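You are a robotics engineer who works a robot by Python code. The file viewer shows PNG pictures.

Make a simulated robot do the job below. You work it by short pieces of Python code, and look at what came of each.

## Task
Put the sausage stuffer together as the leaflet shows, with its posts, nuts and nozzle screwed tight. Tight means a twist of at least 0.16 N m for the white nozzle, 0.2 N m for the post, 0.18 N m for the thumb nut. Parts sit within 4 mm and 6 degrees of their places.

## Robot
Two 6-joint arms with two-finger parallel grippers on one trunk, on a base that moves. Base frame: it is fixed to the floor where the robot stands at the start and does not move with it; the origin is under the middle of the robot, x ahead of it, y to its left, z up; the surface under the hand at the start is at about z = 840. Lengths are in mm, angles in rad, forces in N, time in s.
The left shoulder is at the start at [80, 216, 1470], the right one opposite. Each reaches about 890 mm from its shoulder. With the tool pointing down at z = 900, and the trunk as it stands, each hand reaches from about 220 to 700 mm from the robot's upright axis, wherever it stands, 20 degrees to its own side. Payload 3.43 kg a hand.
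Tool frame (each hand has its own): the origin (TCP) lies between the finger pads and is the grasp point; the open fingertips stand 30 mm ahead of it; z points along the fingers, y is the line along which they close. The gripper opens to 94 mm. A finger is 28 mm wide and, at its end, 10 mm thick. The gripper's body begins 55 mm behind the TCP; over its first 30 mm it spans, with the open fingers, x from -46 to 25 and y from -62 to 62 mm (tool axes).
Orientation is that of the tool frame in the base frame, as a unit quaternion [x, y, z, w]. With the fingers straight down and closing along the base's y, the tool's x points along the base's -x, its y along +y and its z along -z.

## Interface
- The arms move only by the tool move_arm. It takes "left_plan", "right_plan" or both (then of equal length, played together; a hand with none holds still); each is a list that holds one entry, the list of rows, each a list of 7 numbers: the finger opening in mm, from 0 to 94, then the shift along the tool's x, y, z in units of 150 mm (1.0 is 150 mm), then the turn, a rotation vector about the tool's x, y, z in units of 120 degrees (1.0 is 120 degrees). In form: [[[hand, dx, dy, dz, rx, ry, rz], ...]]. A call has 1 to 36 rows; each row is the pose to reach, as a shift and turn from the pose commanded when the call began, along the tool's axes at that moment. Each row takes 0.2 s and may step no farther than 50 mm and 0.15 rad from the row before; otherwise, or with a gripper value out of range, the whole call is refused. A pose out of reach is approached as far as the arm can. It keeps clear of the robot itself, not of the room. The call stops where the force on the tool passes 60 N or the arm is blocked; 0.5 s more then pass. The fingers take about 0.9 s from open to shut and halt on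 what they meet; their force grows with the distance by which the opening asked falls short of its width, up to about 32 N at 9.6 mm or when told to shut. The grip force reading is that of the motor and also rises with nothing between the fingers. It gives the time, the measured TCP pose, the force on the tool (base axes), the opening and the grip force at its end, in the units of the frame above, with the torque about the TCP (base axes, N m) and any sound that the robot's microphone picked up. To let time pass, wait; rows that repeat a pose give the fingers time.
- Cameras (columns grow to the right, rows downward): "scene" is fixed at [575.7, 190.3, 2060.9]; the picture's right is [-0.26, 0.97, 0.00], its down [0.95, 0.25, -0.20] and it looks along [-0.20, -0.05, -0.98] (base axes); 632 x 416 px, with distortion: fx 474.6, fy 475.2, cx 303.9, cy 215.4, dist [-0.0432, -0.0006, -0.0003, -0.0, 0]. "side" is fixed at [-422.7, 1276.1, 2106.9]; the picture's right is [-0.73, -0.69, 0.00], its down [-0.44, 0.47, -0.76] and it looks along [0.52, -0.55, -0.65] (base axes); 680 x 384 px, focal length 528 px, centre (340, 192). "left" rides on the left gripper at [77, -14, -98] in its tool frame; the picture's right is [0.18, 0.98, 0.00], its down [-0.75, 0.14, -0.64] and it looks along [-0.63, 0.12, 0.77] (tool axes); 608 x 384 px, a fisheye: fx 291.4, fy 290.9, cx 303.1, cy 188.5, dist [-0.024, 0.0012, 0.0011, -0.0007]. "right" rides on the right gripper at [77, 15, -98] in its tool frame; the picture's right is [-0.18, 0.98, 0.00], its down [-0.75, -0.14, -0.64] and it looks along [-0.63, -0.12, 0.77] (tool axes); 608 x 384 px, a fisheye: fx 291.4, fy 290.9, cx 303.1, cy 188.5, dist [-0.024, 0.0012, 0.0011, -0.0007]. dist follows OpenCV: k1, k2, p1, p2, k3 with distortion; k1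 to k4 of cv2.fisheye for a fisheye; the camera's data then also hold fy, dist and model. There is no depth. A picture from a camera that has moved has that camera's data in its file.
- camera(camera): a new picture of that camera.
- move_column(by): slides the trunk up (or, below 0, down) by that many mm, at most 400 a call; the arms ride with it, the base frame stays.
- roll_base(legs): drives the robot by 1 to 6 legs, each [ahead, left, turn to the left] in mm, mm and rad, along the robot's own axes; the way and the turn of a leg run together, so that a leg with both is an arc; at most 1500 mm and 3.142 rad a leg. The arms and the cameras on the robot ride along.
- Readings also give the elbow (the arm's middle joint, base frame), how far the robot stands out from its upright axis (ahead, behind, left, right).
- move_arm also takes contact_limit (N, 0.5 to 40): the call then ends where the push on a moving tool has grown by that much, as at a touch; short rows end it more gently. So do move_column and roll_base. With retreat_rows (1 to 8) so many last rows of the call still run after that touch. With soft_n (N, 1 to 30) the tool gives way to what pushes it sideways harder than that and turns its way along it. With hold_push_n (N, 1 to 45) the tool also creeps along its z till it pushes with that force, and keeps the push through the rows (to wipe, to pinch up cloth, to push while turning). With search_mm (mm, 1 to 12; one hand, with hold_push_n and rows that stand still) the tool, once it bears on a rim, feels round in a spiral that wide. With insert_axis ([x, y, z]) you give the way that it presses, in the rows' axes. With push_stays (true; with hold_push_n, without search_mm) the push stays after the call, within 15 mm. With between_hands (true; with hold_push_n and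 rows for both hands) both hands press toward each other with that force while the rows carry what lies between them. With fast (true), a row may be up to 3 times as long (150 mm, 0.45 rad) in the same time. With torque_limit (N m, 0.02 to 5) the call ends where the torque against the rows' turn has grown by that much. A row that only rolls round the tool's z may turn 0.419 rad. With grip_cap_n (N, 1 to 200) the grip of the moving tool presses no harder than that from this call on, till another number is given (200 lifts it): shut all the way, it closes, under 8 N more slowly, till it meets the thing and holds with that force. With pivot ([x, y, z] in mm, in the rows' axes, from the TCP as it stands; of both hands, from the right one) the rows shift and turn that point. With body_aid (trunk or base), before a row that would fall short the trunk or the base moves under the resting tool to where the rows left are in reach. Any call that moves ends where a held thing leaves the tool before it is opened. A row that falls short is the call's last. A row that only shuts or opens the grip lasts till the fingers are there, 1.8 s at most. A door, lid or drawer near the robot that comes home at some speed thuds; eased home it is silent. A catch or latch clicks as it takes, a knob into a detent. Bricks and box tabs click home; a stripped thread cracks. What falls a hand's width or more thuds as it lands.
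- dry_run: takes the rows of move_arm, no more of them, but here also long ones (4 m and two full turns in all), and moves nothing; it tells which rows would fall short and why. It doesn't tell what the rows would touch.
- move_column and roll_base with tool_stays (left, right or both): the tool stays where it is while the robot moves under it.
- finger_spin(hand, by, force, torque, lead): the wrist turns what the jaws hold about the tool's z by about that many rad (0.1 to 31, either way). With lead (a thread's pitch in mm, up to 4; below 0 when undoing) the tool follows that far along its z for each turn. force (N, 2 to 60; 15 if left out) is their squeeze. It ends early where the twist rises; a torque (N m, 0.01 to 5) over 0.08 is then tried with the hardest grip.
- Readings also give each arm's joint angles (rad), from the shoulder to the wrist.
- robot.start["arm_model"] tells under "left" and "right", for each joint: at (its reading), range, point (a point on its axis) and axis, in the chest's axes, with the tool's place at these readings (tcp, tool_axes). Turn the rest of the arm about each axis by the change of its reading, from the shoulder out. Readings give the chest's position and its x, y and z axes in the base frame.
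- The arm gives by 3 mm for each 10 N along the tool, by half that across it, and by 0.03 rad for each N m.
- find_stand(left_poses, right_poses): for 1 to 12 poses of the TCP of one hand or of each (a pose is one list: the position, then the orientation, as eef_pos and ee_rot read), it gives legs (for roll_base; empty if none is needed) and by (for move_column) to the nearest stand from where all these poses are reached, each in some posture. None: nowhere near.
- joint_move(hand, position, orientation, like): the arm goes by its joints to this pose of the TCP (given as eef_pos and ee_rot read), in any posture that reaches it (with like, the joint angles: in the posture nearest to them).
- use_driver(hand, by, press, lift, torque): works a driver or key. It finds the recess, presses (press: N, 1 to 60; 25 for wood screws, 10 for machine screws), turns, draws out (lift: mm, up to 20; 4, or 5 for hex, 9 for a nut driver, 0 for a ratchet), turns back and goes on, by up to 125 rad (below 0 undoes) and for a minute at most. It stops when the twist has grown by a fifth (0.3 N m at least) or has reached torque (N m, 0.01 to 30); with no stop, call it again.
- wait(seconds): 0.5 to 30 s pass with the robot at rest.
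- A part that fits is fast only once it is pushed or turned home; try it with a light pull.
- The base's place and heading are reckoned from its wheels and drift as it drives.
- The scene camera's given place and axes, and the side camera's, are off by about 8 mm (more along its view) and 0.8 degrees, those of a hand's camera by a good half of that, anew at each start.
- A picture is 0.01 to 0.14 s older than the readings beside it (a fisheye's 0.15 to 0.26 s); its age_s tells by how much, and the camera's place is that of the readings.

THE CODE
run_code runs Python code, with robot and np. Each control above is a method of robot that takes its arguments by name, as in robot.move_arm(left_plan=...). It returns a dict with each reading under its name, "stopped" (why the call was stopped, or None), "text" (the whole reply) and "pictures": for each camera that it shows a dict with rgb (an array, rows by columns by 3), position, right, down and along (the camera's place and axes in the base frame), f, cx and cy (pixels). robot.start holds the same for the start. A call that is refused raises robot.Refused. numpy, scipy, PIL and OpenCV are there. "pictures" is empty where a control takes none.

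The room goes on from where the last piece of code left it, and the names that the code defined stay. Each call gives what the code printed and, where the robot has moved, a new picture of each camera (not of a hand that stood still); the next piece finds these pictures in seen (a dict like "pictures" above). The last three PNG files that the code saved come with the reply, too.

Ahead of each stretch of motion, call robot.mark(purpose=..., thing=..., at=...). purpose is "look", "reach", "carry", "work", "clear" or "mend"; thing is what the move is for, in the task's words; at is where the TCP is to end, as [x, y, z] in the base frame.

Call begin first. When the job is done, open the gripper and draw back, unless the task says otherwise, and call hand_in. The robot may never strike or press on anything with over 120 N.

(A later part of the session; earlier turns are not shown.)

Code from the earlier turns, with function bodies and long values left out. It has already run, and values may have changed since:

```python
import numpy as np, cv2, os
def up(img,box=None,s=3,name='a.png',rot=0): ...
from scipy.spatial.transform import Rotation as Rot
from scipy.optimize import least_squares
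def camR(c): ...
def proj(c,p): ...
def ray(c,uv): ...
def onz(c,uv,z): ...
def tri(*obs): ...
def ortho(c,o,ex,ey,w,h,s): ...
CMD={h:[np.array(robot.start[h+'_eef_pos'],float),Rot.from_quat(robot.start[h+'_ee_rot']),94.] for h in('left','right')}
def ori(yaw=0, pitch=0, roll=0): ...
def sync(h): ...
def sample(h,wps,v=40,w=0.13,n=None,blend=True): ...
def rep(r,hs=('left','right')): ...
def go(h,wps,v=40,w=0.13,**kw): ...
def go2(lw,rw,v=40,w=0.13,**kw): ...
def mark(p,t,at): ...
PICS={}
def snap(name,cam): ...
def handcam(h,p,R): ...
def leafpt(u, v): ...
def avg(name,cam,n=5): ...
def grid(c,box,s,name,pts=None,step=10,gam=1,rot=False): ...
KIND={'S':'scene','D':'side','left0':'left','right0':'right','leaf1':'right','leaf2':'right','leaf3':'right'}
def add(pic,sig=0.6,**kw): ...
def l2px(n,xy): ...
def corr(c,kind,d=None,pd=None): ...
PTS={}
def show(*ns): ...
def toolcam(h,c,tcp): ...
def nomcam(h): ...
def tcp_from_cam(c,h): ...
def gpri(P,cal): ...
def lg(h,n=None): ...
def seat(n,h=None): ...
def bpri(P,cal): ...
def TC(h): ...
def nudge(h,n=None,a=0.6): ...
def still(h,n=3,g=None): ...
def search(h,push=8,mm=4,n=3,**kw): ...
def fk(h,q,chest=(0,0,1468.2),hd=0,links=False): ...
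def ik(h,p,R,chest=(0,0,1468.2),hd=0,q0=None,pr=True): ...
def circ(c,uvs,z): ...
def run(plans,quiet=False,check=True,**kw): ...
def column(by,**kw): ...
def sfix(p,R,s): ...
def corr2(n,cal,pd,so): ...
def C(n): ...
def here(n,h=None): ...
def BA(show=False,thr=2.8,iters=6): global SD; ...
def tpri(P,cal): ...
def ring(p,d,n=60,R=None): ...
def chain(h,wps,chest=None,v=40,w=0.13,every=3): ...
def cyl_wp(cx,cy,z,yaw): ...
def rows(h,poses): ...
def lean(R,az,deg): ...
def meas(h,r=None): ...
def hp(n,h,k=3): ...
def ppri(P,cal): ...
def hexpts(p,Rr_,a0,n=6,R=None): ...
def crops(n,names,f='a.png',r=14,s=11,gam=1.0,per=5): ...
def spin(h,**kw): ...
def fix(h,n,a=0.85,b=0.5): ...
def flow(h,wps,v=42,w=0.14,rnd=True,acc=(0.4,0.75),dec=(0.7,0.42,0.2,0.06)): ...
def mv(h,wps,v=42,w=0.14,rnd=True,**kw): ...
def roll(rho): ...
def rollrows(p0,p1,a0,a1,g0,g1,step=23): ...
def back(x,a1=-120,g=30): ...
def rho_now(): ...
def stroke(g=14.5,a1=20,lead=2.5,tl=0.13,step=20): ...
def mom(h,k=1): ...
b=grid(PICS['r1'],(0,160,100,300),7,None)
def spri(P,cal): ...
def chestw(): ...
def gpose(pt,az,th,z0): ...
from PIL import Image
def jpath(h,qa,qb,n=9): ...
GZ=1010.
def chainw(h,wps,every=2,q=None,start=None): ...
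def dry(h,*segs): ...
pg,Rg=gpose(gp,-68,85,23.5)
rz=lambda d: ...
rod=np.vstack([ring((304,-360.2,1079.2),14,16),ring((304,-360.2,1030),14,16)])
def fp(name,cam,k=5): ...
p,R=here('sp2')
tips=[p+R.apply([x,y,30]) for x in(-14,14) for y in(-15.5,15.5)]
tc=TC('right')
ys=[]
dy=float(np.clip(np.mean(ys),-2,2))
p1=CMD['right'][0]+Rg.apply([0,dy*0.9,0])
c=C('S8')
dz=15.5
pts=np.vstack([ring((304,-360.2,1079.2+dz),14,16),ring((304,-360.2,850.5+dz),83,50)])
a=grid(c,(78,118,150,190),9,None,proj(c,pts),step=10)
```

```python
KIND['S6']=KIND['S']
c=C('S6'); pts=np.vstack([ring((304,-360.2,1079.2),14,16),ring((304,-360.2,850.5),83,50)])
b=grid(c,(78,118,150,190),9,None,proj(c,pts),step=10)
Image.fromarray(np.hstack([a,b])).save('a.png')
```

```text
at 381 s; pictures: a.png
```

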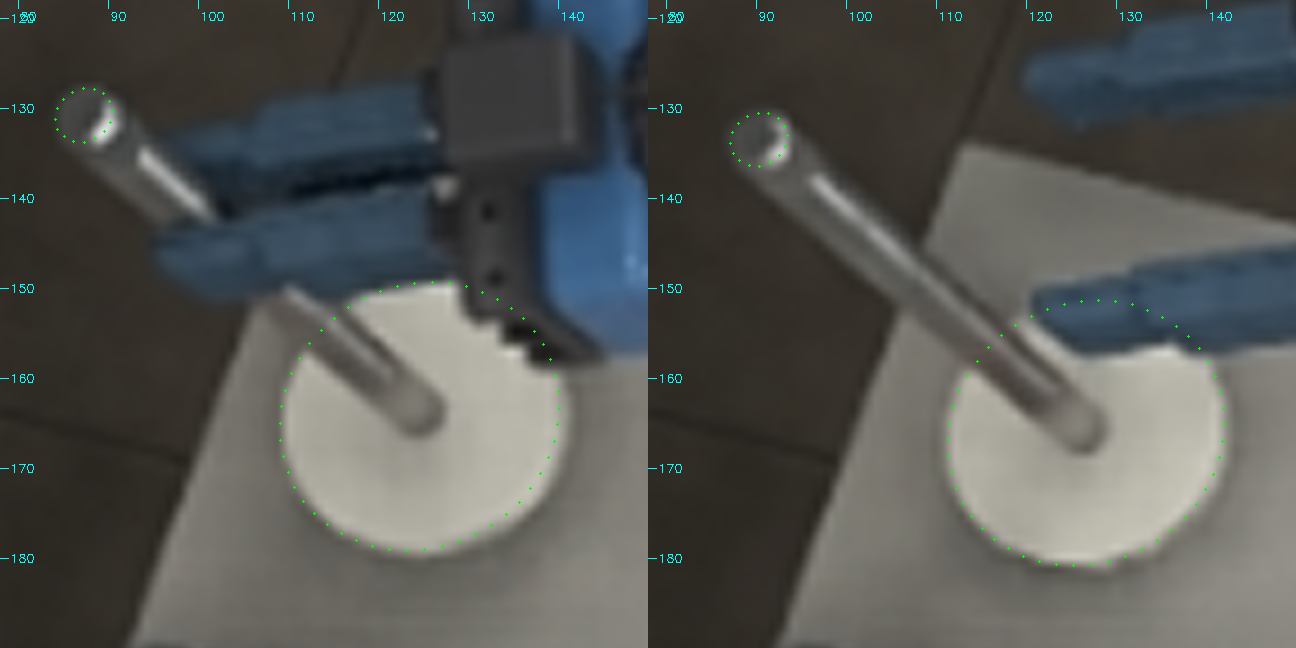

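```python
W2=[gpose(pt,az,85,23.5) for pt,az in [((306,-352,GZ+60),-67),((325,-250,GZ+130),-56),((340,-100,GZ+182),-35),((345,20,GZ+197),-15),((362,104,GZ+197),-3)]]
W2.append(gpose((438.1,112.3,GZ+195),0,85,23.5)+(None,22))
r=mv('right',W2,v=36)
hp('sp5','right'); hp('sl1','left'); fp('S9','scene'); fp('D9','side'); lg('right','sp5')
c=C('sl1')
pts=np.vstack([ring((438.1,112.3,1021),90,60),ring((438.1,112.3,1034.5),83,60)])
grid(c,(0,0,608,384),2.2,'a.png',proj(c,pts),step=50)
```

```text
t 386.4 stopped: None
  right [ 414.24  113.1  1208.7 ] z [0.996, -0.005, -0.089] yaw -0.3 F [-0.6, 0.4, -4.0] M [-0.01, 0.08, -0.01] w 15.2 gf 32.2 q [-0.433, -0.147, 0.0, 2.11, 2.356, 0.646, -2.431]
  > right joints allow a turn about the tool's z of: [5.411, -0.524]
read-cmd / cam-cmd [-0.45  0.8   1.65] [-0.26  0.11 -0.27] [-1.    0.86  1.57] [-0.3  -0.1  -0.15]
at 386 s; pictures: scene, right, side, a.png
```

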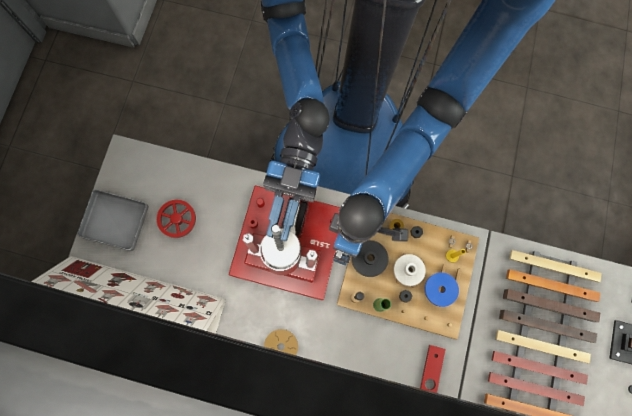

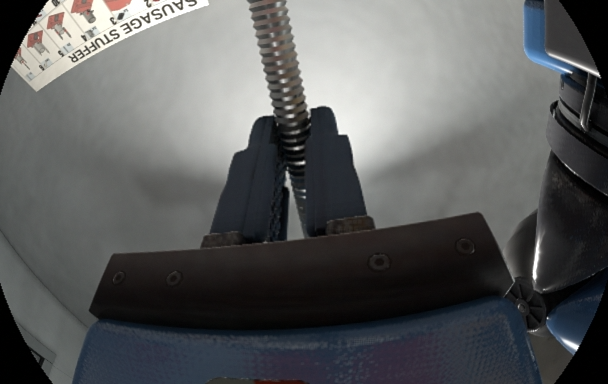

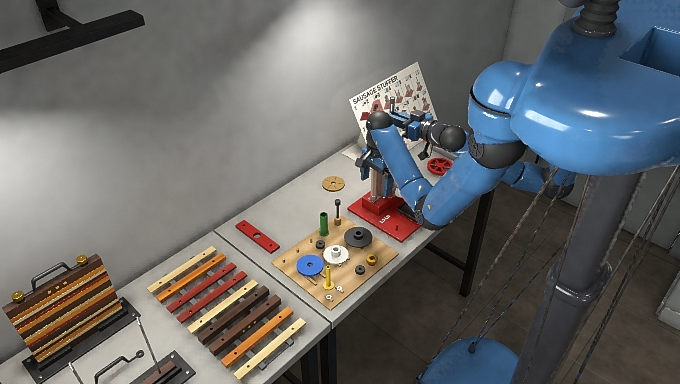

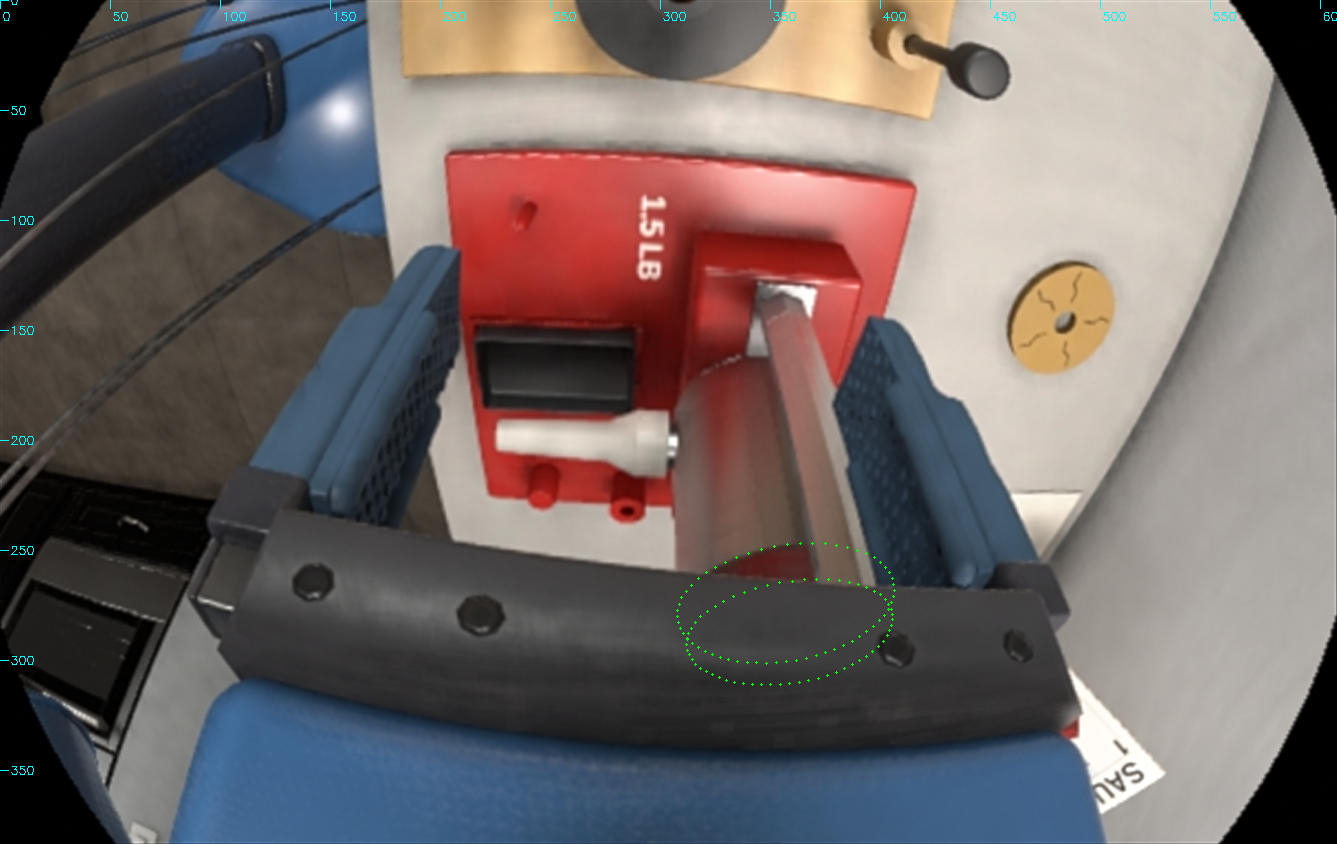

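```python
fp('S9','scene',8)
c=C('S9'); pts=np.vstack([ring((438.1,112.3,1046),83,50),ring((438.1,112.3,1274.5),14,16)])
a=grid(c,(250,215,314,279),10,None,proj(c,pts),step=10,gam=1.6)
c=C('S6'); pts=np.vstack([ring((438.1,112.3,1021),88,50)])
b=grid(c,(250,215,314,279),10,None,proj(c,pts),step=10,gam=1.6)
Image.fromarray(np.hstack([a,b])).save('a.png')
a=grid(C('S9'),(250,215,314,279),16,'b.png',None,step=5,gam=2)
```

```text
at 386 s; pictures: a.png, b.png
```

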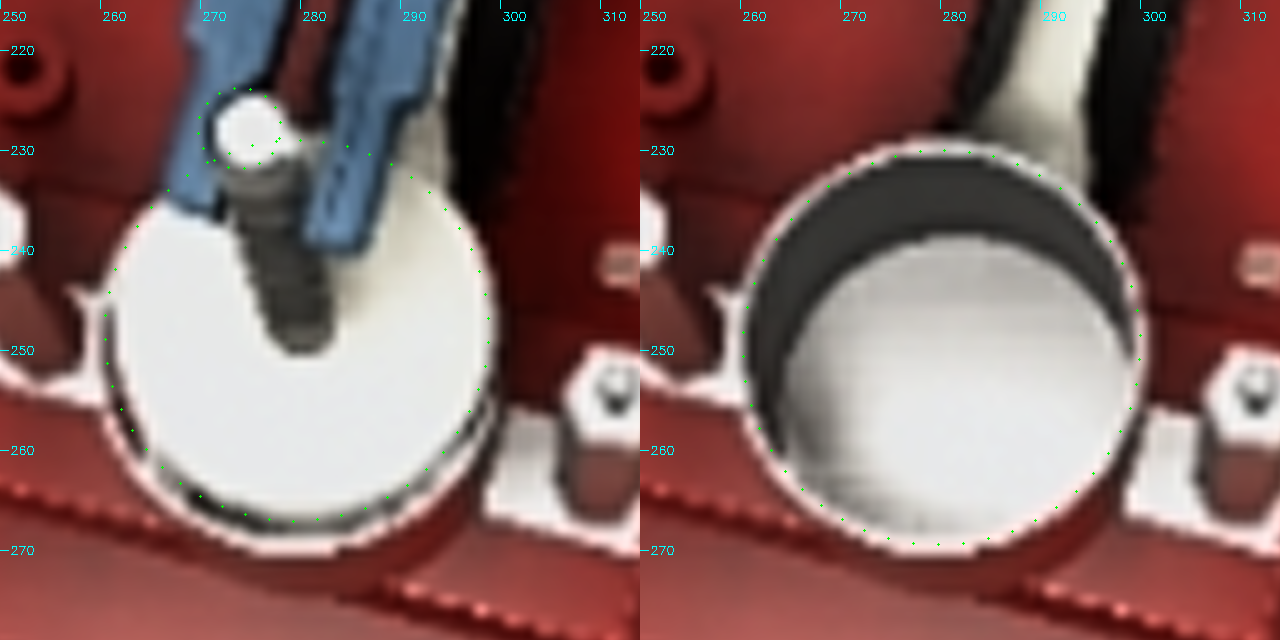

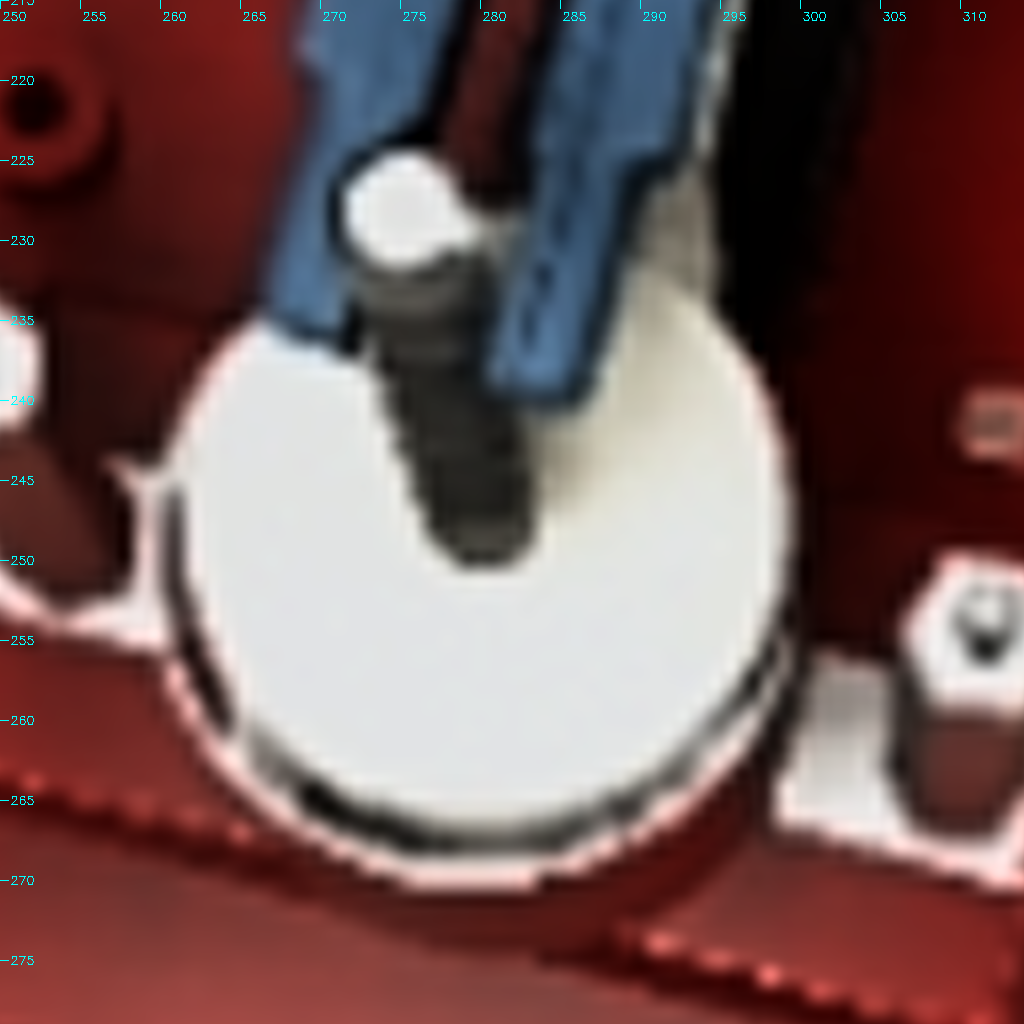

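```python
p,R,g=CMD['right']; p1=p+[0.9,-0.5,0]
r=go('right',[(p1+[0,0,-8],R,0,8),(p1+[0,0,-30],R,0,6),(p1+[0,0,-140],R,0,10)],contact_limit=3.5)
hp('sp6','right'); fp('S10','scene')
```

```text
t 392.5 stopped: stopped in row 17 (right hand): the force on the tool changed by as much as was asked; the commanded pose now lies on the row's line, as far along as the tool got
  right [ 415.25  112.6  1078.  ] z [0.996, -0.002, -0.086] yaw -0.1 F [0.2, 0.5, -3.0] M [0.01, -0.04, -0.01] w 15.2 gf 32.1 q [-0.431, -0.171, 0.0, 1.721, 1.726, 0.443, -1.705]
  > right joints allow a turn about the tool's z of: [4.712, -1.222]
  > stopped in row 17 (right hand): the force on the tool changed by as much as was asked; the commanded pose now lies on the row's line, as far along as the tool got
at 392 s; pictures: scene, right, side
```

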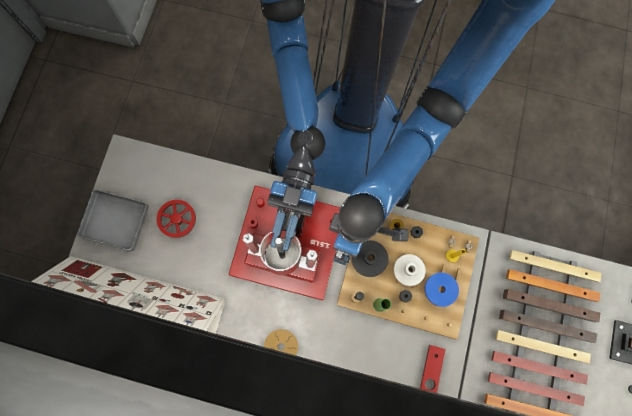

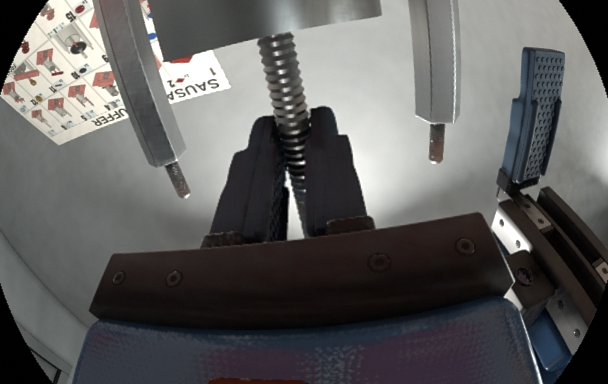

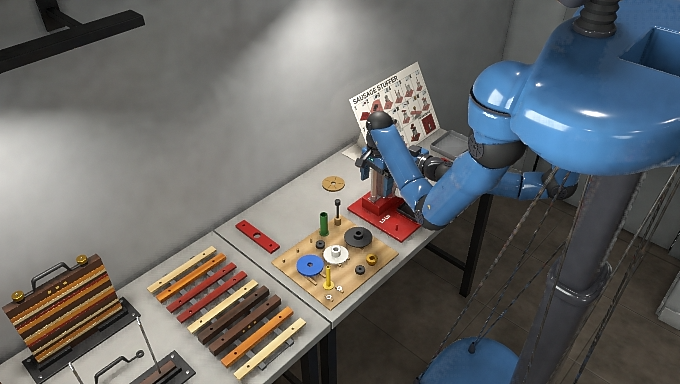

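```python
for n in PICS:
    if KIND.get(n)=='left':
        c=C(n); uv=proj(c,PTS['blue'])[0]; d=np.linalg.norm(c['position']-PTS['blue'])
        if 0<uv[0]<608 and 0<uv[1]<260: print(n,uv.round(),round(d))
c=C('S10'); grid(c,(350,205,490,345),8,'a.png',None,step=10)
```

```text
left0 [349. 167.] 290
left1 [361. 154.] 292
left2 [366. 119.] 282
cyl11 [160. 252.] 529
cyl12 [155. 259.] 523
p1d [520.  98.] 459
p1e [541. 109.] 461
p1f [46. 44.] 441
p1g [557.  40.] 440
at 392 s; pictures: a.png
```

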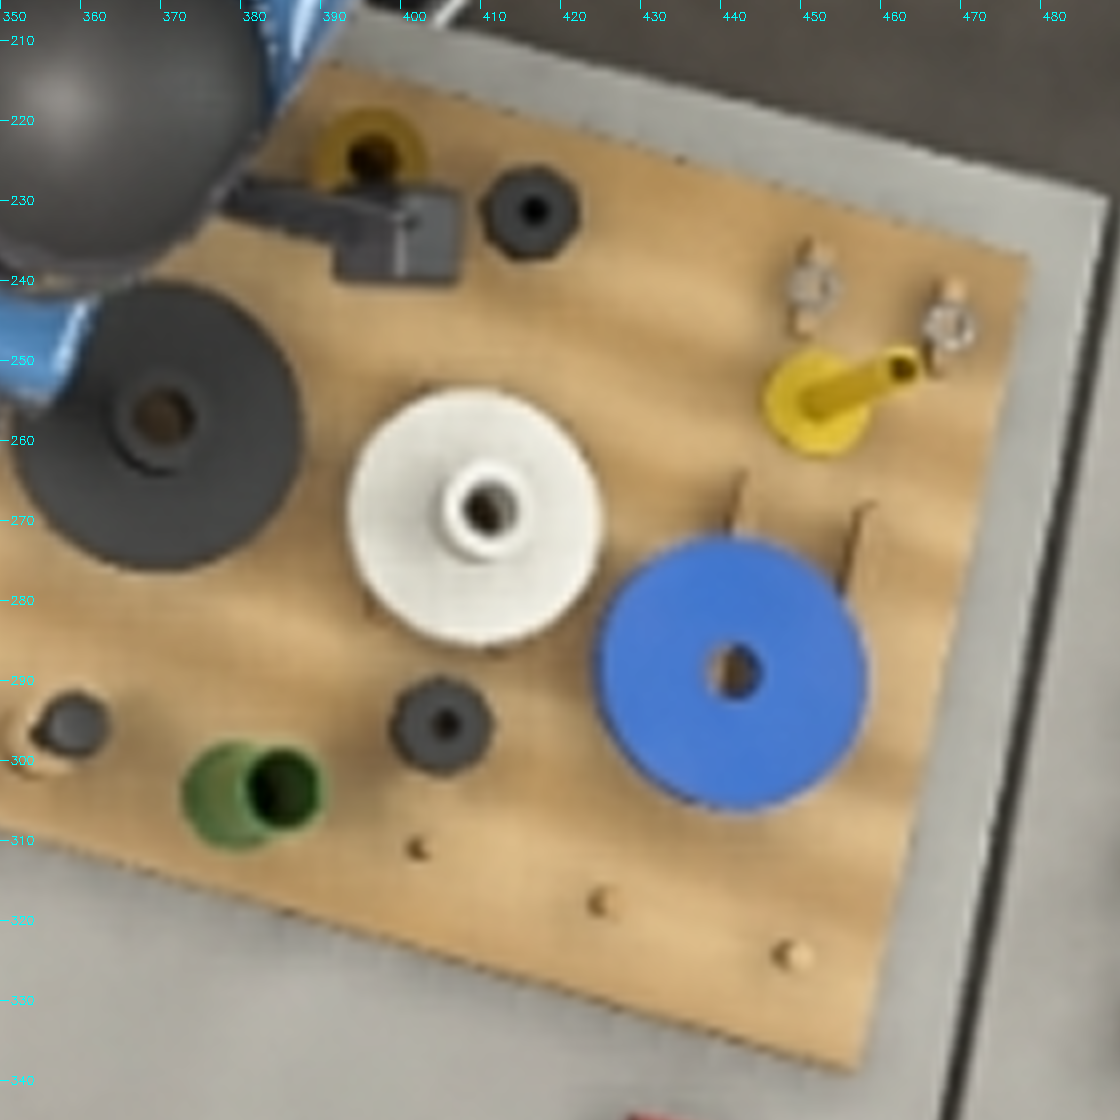

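```python
def ortho(n,z,box,s=4):
    x0,x1,y0,y1=box; c=C(n)
    xs=np.arange(x1,x0,-1/s); ys=np.arange(y1,y0,-1/s)
    X,Y=np.meshgrid(xs,ys,indexing='ij'); uv=proj(c,np.c_[X.ravel(),Y.ravel(),np.full(X.size,z)]).astype(np.float32)
    im=cv2.remap(c['rgb'],uv[:,0].reshape(X.shape),uv[:,1].reshape(X.shape),cv2.INTER_CUBIC).copy()
    st=20 if x1-x0>100 else 5
    for x in range(int(np.ceil(x0/st)*st),int(x1),st): cv2.line(im,(0,int((x1-x)*s)),(8,int((x1-x)*s)),(0,255,255),1); cv2.putText(im,str(x),(10,int((x1-x)*s)+4),0,0.4,(0,255,255),1)
    for y in range(int(np.ceil(y0/st)*st),int(y1),st): cv2.line(im,(int((y1-y)*s),0),(int((y1-y)*s),8),(0,255,255),1); cv2.putText(im,str(y),(int((y1-y)*s)-12,20),0,0.4,(0,255,255),1)
    return im
Image.fromarray(ortho('left2',855,(240,530,270,600),3.5)).save('a.png')
grid(C('left2'),(180,0,500,220),4.5,'b.png',None,step=20)
```

```text
at 392 s; pictures: a.png, b.png
```

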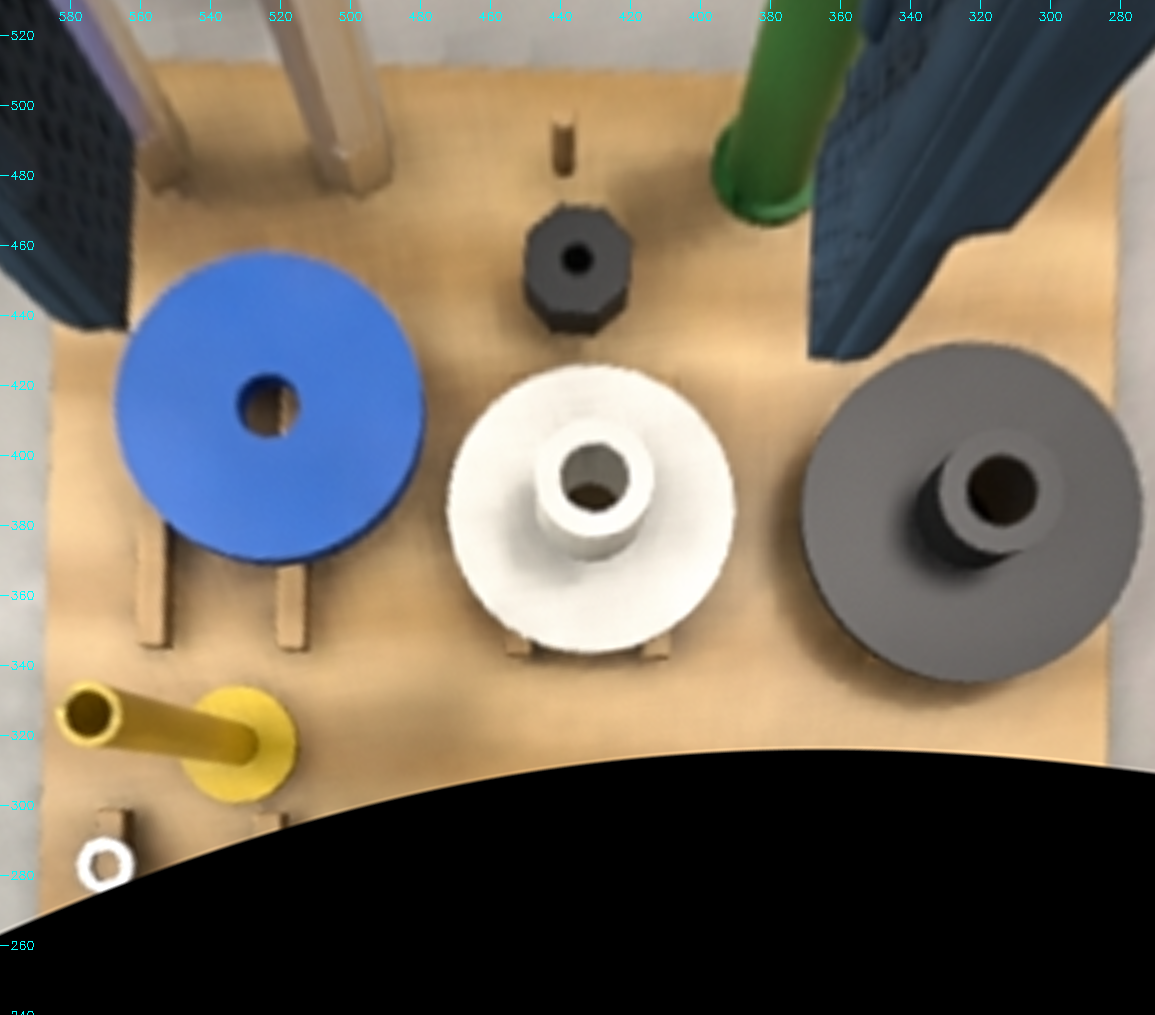

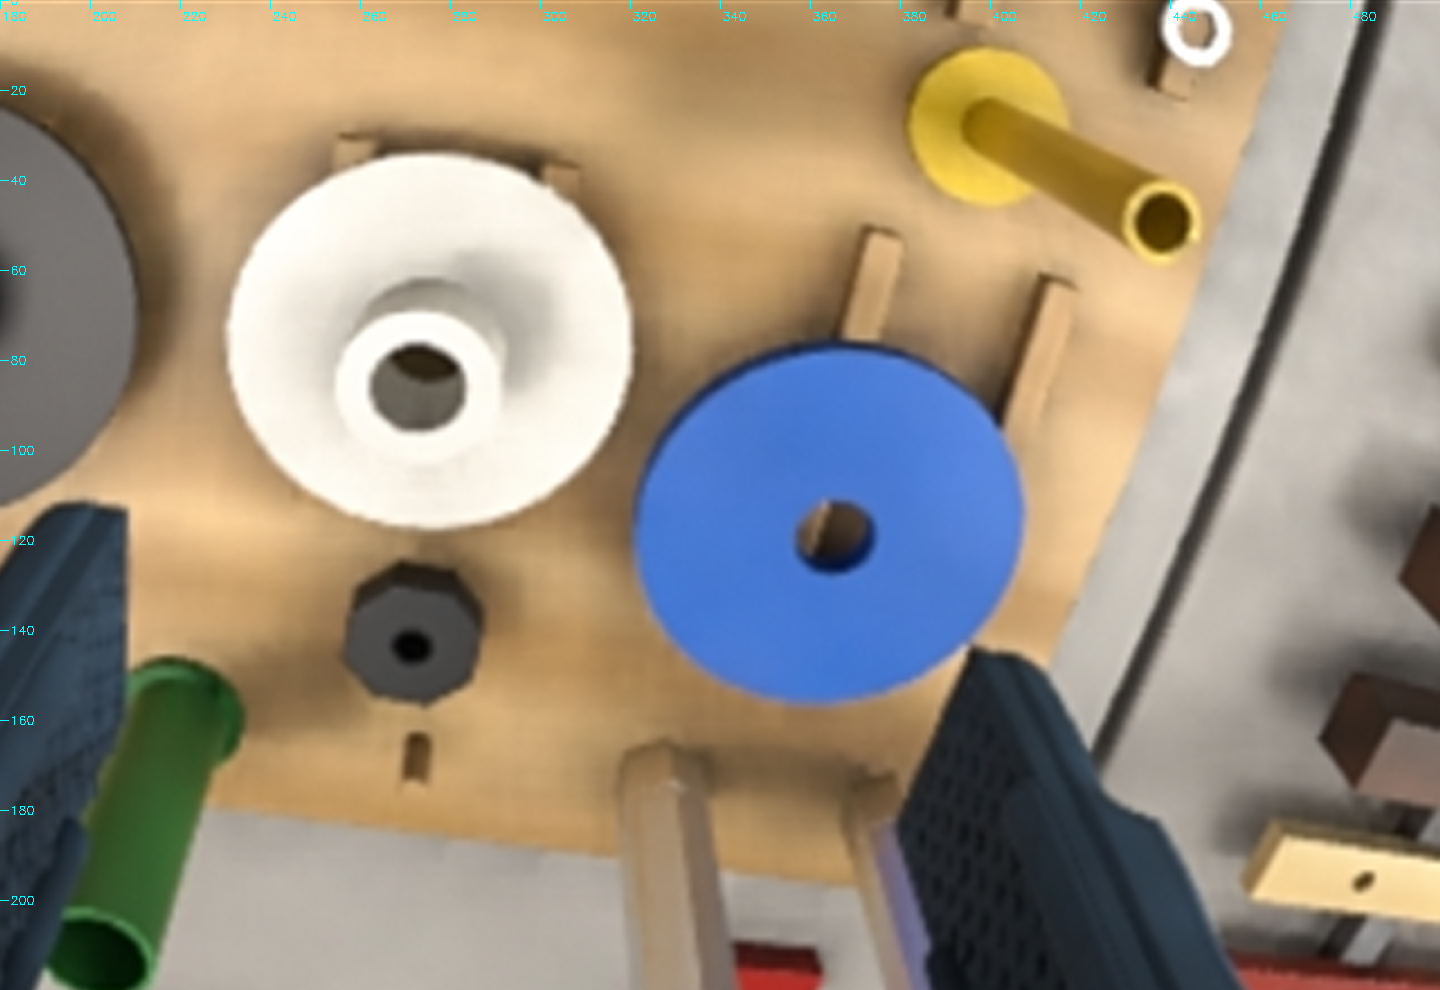

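```python
from scipy.ndimage import map_coordinates
def edgepts(c,p,d,R=None,chan=None,n=48,w=4,sign=-1,a0=0,a1=360,minstep=8):
    # sub-pixel edge near the projected circle; chan: 2D float image; sign -1: falls outward
    a=np.radians(np.linspace(a0,a1,n,endpoint=False)); u=np.c_[np.cos(a),np.sin(a),0*a]
    if R is not None: u=R.apply(u)
    P0=proj(c,np.array(p)+u*d/2); Pa=proj(c,np.array(p)+np.roll(u,1,0)*d/2) 
    t=np.c_[-np.sin(a),np.cos(a),0*a]; t=t if R is None else R.apply(t)
    T=proj(c,np.array(p)+u*d/2+t*0.5)-P0; N=np.c_[T[:,1],-T[:,0]]; N/=np.linalg.norm(N,axis=1)[:,None]
    O=proj(c,np.array(p)+u*(d/2+1))-P0; N*=np.sign((N*O).sum(1))[:,None]
    s=np.arange(-w,w+0.01,0.1); out=[]
    for q,nn in zip(P0,N):
        if not(1<q[0]<chan.shape[1]-2 and 1<q[1]<chan.shape[0]-2): continue
        v=map_coordinates(chan,[q[1]+s*nn[1],q[0]+s*nn[0]],order=3,mode='nearest'); g=sign*np.gradient(v,s) if sign else abs(np.gradient(v,s))
        i=np.argmax(g)
        if 2<i<len(s)-3 and g[i]>minstep: out.append(q+s[i]*nn)
    return np.array(out)
def fitcirc(obs,p,d,R=None,free=('x','y','z','d','a','b')):
    R0=Rot.identity() if R is None else R
    x0=dict(x=p[0],y=p[1],z=p[2],d=d,a=0,b=0)
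    def un(x):
        v=dict(x0); v.update(zip(free,x)); return np.array([v['x'],v['y'],v['z']]),v['d'],Rot.from_rotvec(np.radians([v['a'],v['b'],0]))*R0,v
    def f(x):
        P,D,Q,_=un(x); res=[]
        for c,uv in obs:
            cur=proj(c,ring(P,D,360,Q)); dd=uv[:,None]-cur[None]; i=(dd**2).sum(2).argmin(1)
            T=cur[(i+1)%360]-cur[i-1]; T/=np.linalg.norm(T,axis=1)[:,None]; e=uv-cur[i]; res.append(e[:,0]*T[:,1]-e[:,1]*T[:,0])
        return np.concatenate(res)
    s=least_squares(f,[x0[k] for k in free],loss='soft_l1',f_scale=0.3,diff_step=None,x_scale=1.0)
    v=un(s.x)[3]; print({k:round(float(x),2) for k,x in v.items()},'rms %.2f n %d'%(np.sqrt(np.median(s.fun**2)),len(s.fun))); return un(s.x)[:3]
def blueness(c): im=c['rgb'].astype(float); return im[...,2]-im[...,0]
obs=[]
for n in('left0','left1','left2','S10','D9'):
    c=C(n); uv=edgepts(c,PTS['blue'],85,chan=blueness(c),w=3); obs.append((c,uv)); print(n,len(uv)); fitcirc([(c,uv)],PTS['blue'],85,free=('x','y','d'))
fitcirc(obs,PTS['blue'],85)
fitcirc(obs[2:4],PTS['blue'],85)
grid(C('D9'),(285,245,335,290),20,'a.png',proj(C('D9'),ring(PTS['blue'],85)))
```

```text
left0 42
{'x': 410.43, 'y': 520.75, 'z': 862.85, 'd': 85.45, 'a': 0.0, 'b': 0.0} rms 0.29 n 42
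left1 38
{'x': 410.49, 'y': 520.66, 'z': 862.85, 'd': 85.99, 'a': 0.0, 'b': 0.0} rms 0.24 n 38
left2 48
{'x': 410.26, 'y': 520.54, 'z': 862.85, 'd': 85.71, 'a': 0.0, 'b': 0.0} rms 0.20 n 48
S10 48
{'x': 410.45, 'y': 519.6, 'z': 862.85, 'd': 85.8, 'a': 0.0, 'b': 0.0} rms 0.08 n 48
D9 48
{'x': 409.55, 'y': 521.76, 'z': 862.85, 'd': 87.26, 'a': 0.0, 'b': 0.0} rms 0.19 n 48
{'x': 410.44, 'y': 520.6, 'z': 862.24, 'd': 85.57, 'a': 0.42, 'b': -1.03} rms 0.18 n 224
{'x': 410.32, 'y': 520.34, 'z': 862.34, 'd': 85.42, 'a': 1.69, 'b': -0.68} rms 0.18 n 96
at 392 s; pictures: a.png
```

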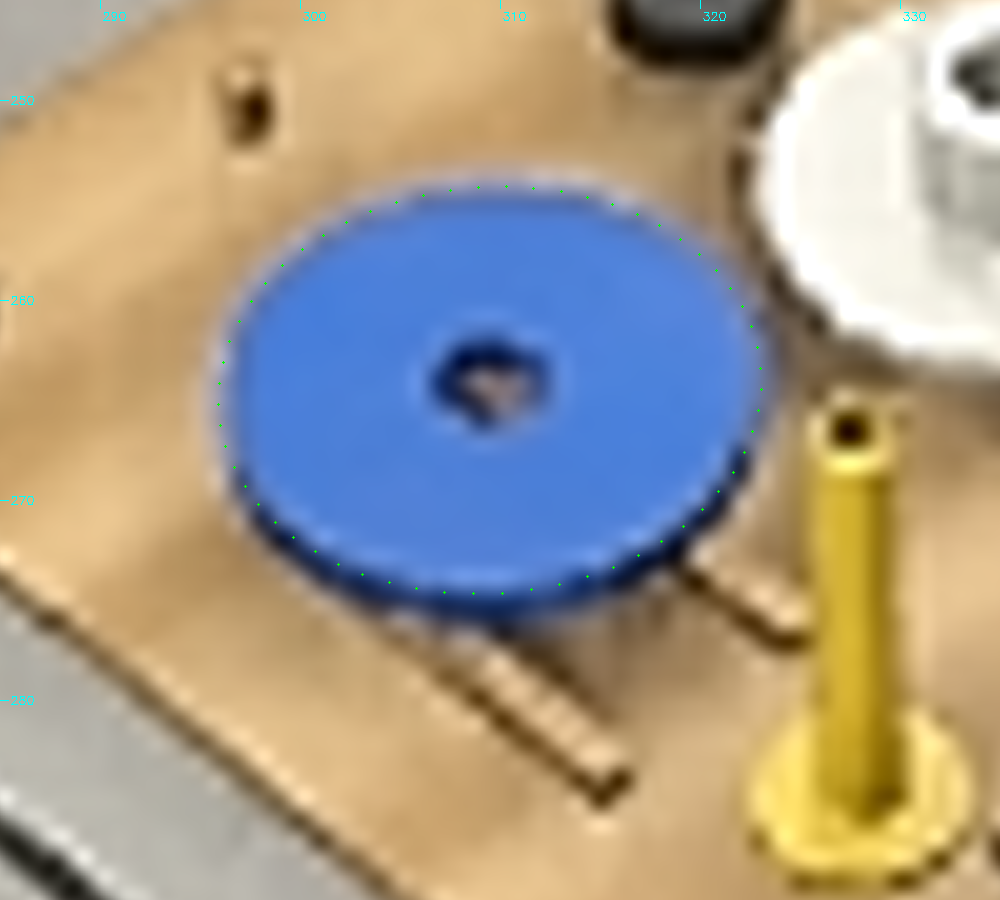

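```python
def gray(c): return c['rgb'].astype(float).mean(2)
c=C('S6'); print('plate on table'); uv=edgepts(c,(304,-360.2,850.5),83,chan=gray(c),w=2,a0=-100,a1=60); fitcirc([(c,uv)],(304,-360.2,850.5),83,free=('x','y','d'))
c=C('S5') if 'S5' in KIND else None
KIND['S5']=KIND['S']; c=C('S5'); uv=edgepts(c,(304,-360.2,850.5),83,chan=gray(c),w=2); fitcirc([(c,uv)],(304,-360.2,850.5),83,free=('x','y','d'))
print('white'); uv=edgepts(c,(383,431.4,862),82,chan=c['rgb'][...,2].astype(float),w=2); fitcirc([(c,uv)],(383,431.4,862),82,free=('x','y','d'))
c=C('S6'); print('rim outer'); uv=edgepts(c,(438.1,112.3,1021),91,chan=c['rgb'][...,1].astype(float),w=1.2); fitcirc([(c,uv)],(438.1,112.3,1021),91,free=('x','y','d'))
print('rim inner'); uv=edgepts(c,(438.1,112.3,1021),85,chan=c['rgb'][...,1].astype(float),w=1.2,sign=1); fitcirc([(c,uv)],(438.1,112.3,1021),85,free=('x','y','d'))
c=C('sp6')
pts=np.vstack([ring((438.1,112.3,1021),90,90),ring((438.1,112.3,1040),16,20),ring((438.1,112.3,1060),16,20),ring((438,183.1,1095),8,10),ring((438.1,42.4,1095),8,10),ring((438,183.1,1070.5),8,10),ring((438.1,42.4,1070.5),8,10)])
grid(c,(120,0,480,210),4,'a.png',proj(c,pts),step=20,gam=0.8)
c=C('S10'); pts=np.vstack([ring((438.1,112.3,915),83,50),ring((438.1,112.3,1144),14,16)])
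grid(c,(250,215,314,279),16,'b.png',proj(c,pts),step=5,gam=1.3)
```

```text
plate on table
{'x': 303.0, 'y': -360.42, 'z': 850.5, 'd': 84.17, 'a': 0.0, 'b': 0.0} rms 0.10 n 48
{'x': 303.59, 'y': -360.61, 'z': 850.5, 'd': 83.29, 'a': 0.0, 'b': 0.0} rms 0.07 n 46
white
{'x': 382.99, 'y': 430.24, 'z': 862.0, 'd': 80.59, 'a': 0.0, 'b': 0.0} rms 0.07 n 48
rim outer
{'x': 438.07, 'y': 111.62, 'z': 1021.0, 'd': 92.6, 'a': 0.0, 'b': 0.0} rms 0.09 n 44
rim inner
{'x': 438.08, 'y': 111.69, 'z': 1021.0, 'd': 85.81, 'a': 0.0, 'b': 0.0} rms 0.10 n 41
at 392 s; pictures: a.png, b.png
```

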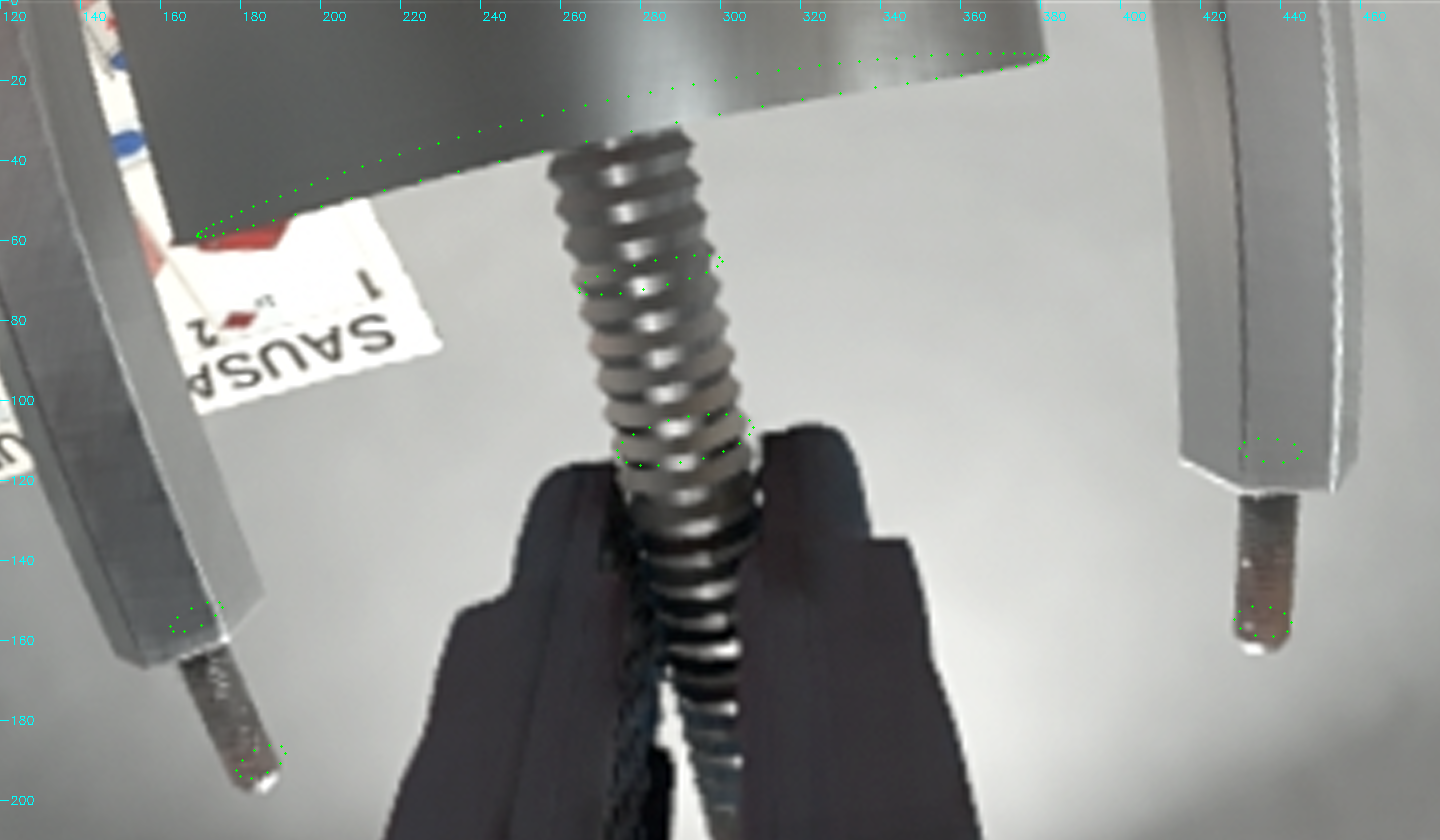

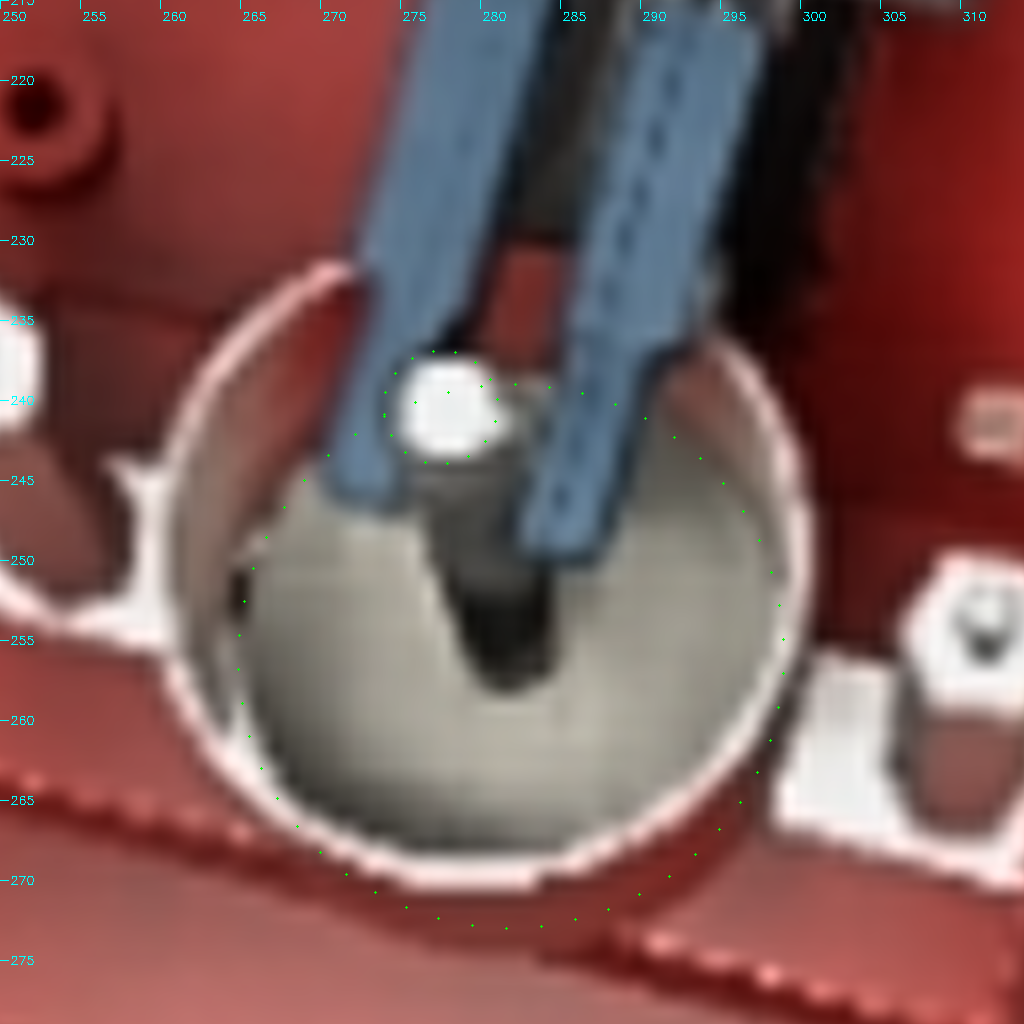

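```python
ch,hd=chestw()
BL=np.array([410.4,520.3,858.8]); AX=np.array([437.7,111.9])
PIT=18; YB=-55; Z0=23.5
pgL,RgL=gpose(BL,YB,PIT,Z0); preL=pgL+[0,0,45]
WL=[((392,400,1040),ori(-75,10),94),((398,505,975),RgL,94),(preL,RgL,94)]
q=chainw('left',WL)
print()
WL2=[(pgL,RgL,0)]+[gpose(pt,az,th,Z0) for pt,az,th in [((412,515,960),YB,PIT),((470,380,1070),-50,22),((475,230,1150),-50,22),((AX[0],AX[1],1158),YB,PIT),((AX[0],AX[1],1068),YB,PIT)]]
q=chainw('left',WL2,q=q,start=(preL,RgL,94))
dry('left',WL,WL2);
print()
qa,e=ik('right',np.array([325,112,1086.]),ori(0,85),ch,hd)
PARK=(np.array([335,-75,1085.]),ori(45,88))
qb,e=ik('right',*PARK,ch,hd,np.array([0.6,-0.1,0,1.7,1.6,-1.3,-1.6]))
jpath('right',qa,qb)
```

```text
left [ 379.  265. 1063.] q [-0.34  0.34  1.64  0.02 -1.98 -1.31] err 0.0 elbow [  90.  369. 1175.]
left [ 386.  332. 1052.] q [-0.17  0.29  1.68  0.1  -1.94 -1.29] err 0.0 elbow [  79.  399. 1167.]
left [ 392.  406. 1034.] q [ 0.04  0.26  1.66  0.19 -1.87 -1.28] err 0.0 elbow [  70.  427. 1163.]
left [396. 472. 995.] q [ 0.22  0.23  1.56  0.26 -1.71 -1.25] err 0.0 elbow [  59.  448. 1160.]
left [402. 516. 950.] q [ 0.33  0.26  1.37  0.3  -1.54 -1.29] err 0.0 elbow [  64.  463. 1163.]
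left [406. 525. 928.] q [ 0.34  0.29  1.26  0.3  -1.47 -1.33] err 0.0 elbow [  72.  468. 1167.]
left [406. 526. 926.] q [ 0.34  0.29  1.25  0.31 -1.47 -1.33] err 0.0 elbow [  73.  469. 1167.]

left [406. 526. 910.] q [ 0.34  0.3   1.19  0.31 -1.41 -1.35] err 0.0 elbow [  76.  470. 1168.]
left [407. 524. 924.] q [ 0.34  0.29  1.24  0.31 -1.46 -1.33] err 0.0 elbow [  73.  468. 1167.]
left [415. 504. 995.] q [ 0.29  0.28  1.48  0.31 -1.65 -1.21] err 0.0 elbow [  73.  462. 1166.]
left [ 440.  444. 1045.] q [ 0.17  0.32  1.58  0.31 -1.72 -1.01] err 0.0 elbow [  88.  446. 1171.]
left [ 462.  383. 1092.] q [ 0.04  0.38  1.63  0.31 -1.76 -0.82] err 0.0 elbow [ 110.  428. 1180.]
left [ 467.  312. 1131.] q [-0.11  0.43  1.68  0.27 -1.82 -0.66] err 0.0 elbow [ 127.  402. 1190.]
left [ 467.  240. 1167.] q [-0.26  0.51  1.67  0.23 -1.86 -0.52] err 0.0 elbow [ 145.  369. 1205.]
left [ 447.  163. 1177.] q [-0.42  0.56  1.62  0.17 -1.88 -0.44] err 0.0 elbow [ 149.  331. 1217.]
left [ 434.  118. 1146.] q [-0.51  0.56  1.52  0.14 -1.8  -0.4 ] err 0.0 elbow [ 139.  312. 1217.]
left [ 434.  118. 1101.] q [-0.51  0.52  1.45  0.14 -1.68 -0.42] err 0.0 elbow [ 128.  318. 1207.]
left [ 434.  118. 1090.] q [-0.51  0.51  1.43  0.14 -1.65 -0.42] err 0.0 elbow [ 126.  320. 1206.]
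every row is in reach

right [ 325.  112. 1086.] q [-0.6  -0.39  1.92  1.66  0.61 -1.62] err 0.0 elbow [-138.  -69. 1154.]
right [ 335.  -75. 1085.] q [ 0.72 -0.09  1.63  1.54 -1.49 -1.6 ] err 0.0 elbow [ -50.  -14. 1140.]
0.00 tcp [ 325.  112. 1086.] tip [ 355.  112. 1083.] cam [ 221.  127. 1018.] z [ 1.    0.   -0.09] elb [-138.  -69. 1154.] q [-0.6  -0.39  1.92  1.66  0.61 -1.62]
0.12 tcp [ 354.  107. 1087.] tip [ 384.  110. 1085.] cam [ 250.  113. 1017.] z [ 0.99  0.1  -0.06] elb [-134.  -49. 1151.] q [-0.44 -0.35  1.88  1.65  0.35 -1.62]
0.25 tcp [ 377.   96. 1089.] tip [ 407.  102. 1087.] cam [ 275.   92. 1016.] z [ 0.98  0.19 -0.04] elb [-127.  -31. 1148.] q [-0.27 -0.31  1.84  1.63  0.08 -1.62]
0.38 tcp [ 394.   78. 1090.] tip [ 423.   87. 1089.] cam [ 293.   64. 1016.] z [ 0.96  0.29 -0.03] elb [-116.  -18. 1145.] q [-0.11 -0.27  1.81  1.62 -0.18 -1.61]
0.50 tcp [ 402.   55. 1090.] tip [ 430.   66. 1089.] cam [ 304.   31. 1015.] z [ 0.92  0.38 -0.02] elb [-103.   -8. 1143.] q [ 0.06 -0.24  1.77  1.6  -0.44 -1.61]
0.62 tcp [ 401.   27. 1089.] tip [ 428.   41. 1088.] cam [ 306.   -7. 1014.] z [ 0.88  0.47 -0.02] elb [ -88.   -3. 1141.] q [ 0.22 -0.2   1.73  1.58 -0.7  -1.61]
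0.75 tcp [ 390.   -5. 1088.] tip [ 415.   11. 1087.] cam [ 299.  -49. 1013.] z [ 0.83  0.55 -0.02] elb [ -74.   -2. 1140.] q [ 0.39 -0.16  1.7   1.57 -0.97 -1.61]
0.88 tcp [ 368.  -40. 1086.] tip [ 391.  -21. 1085.] cam [ 281.  -92. 1012.] z [ 0.77  0.63 -0.03] elb [ -61.   -6. 1140.] q [ 0.55 -0.12  1.66  1.55 -1.23 -1.6 ]
1.00 tcp [ 335.  -75. 1085.] tip [ 356.  -54. 1084.] cam [ 253. -136. 1011.] z [ 0.71  0.71 -0.03] elb [ -50.  -14. 1140.] q [ 0.72 -0.09  1.63  1.54 -1.49 -1.6 ]
at 392 s; pictures: scene, side
```

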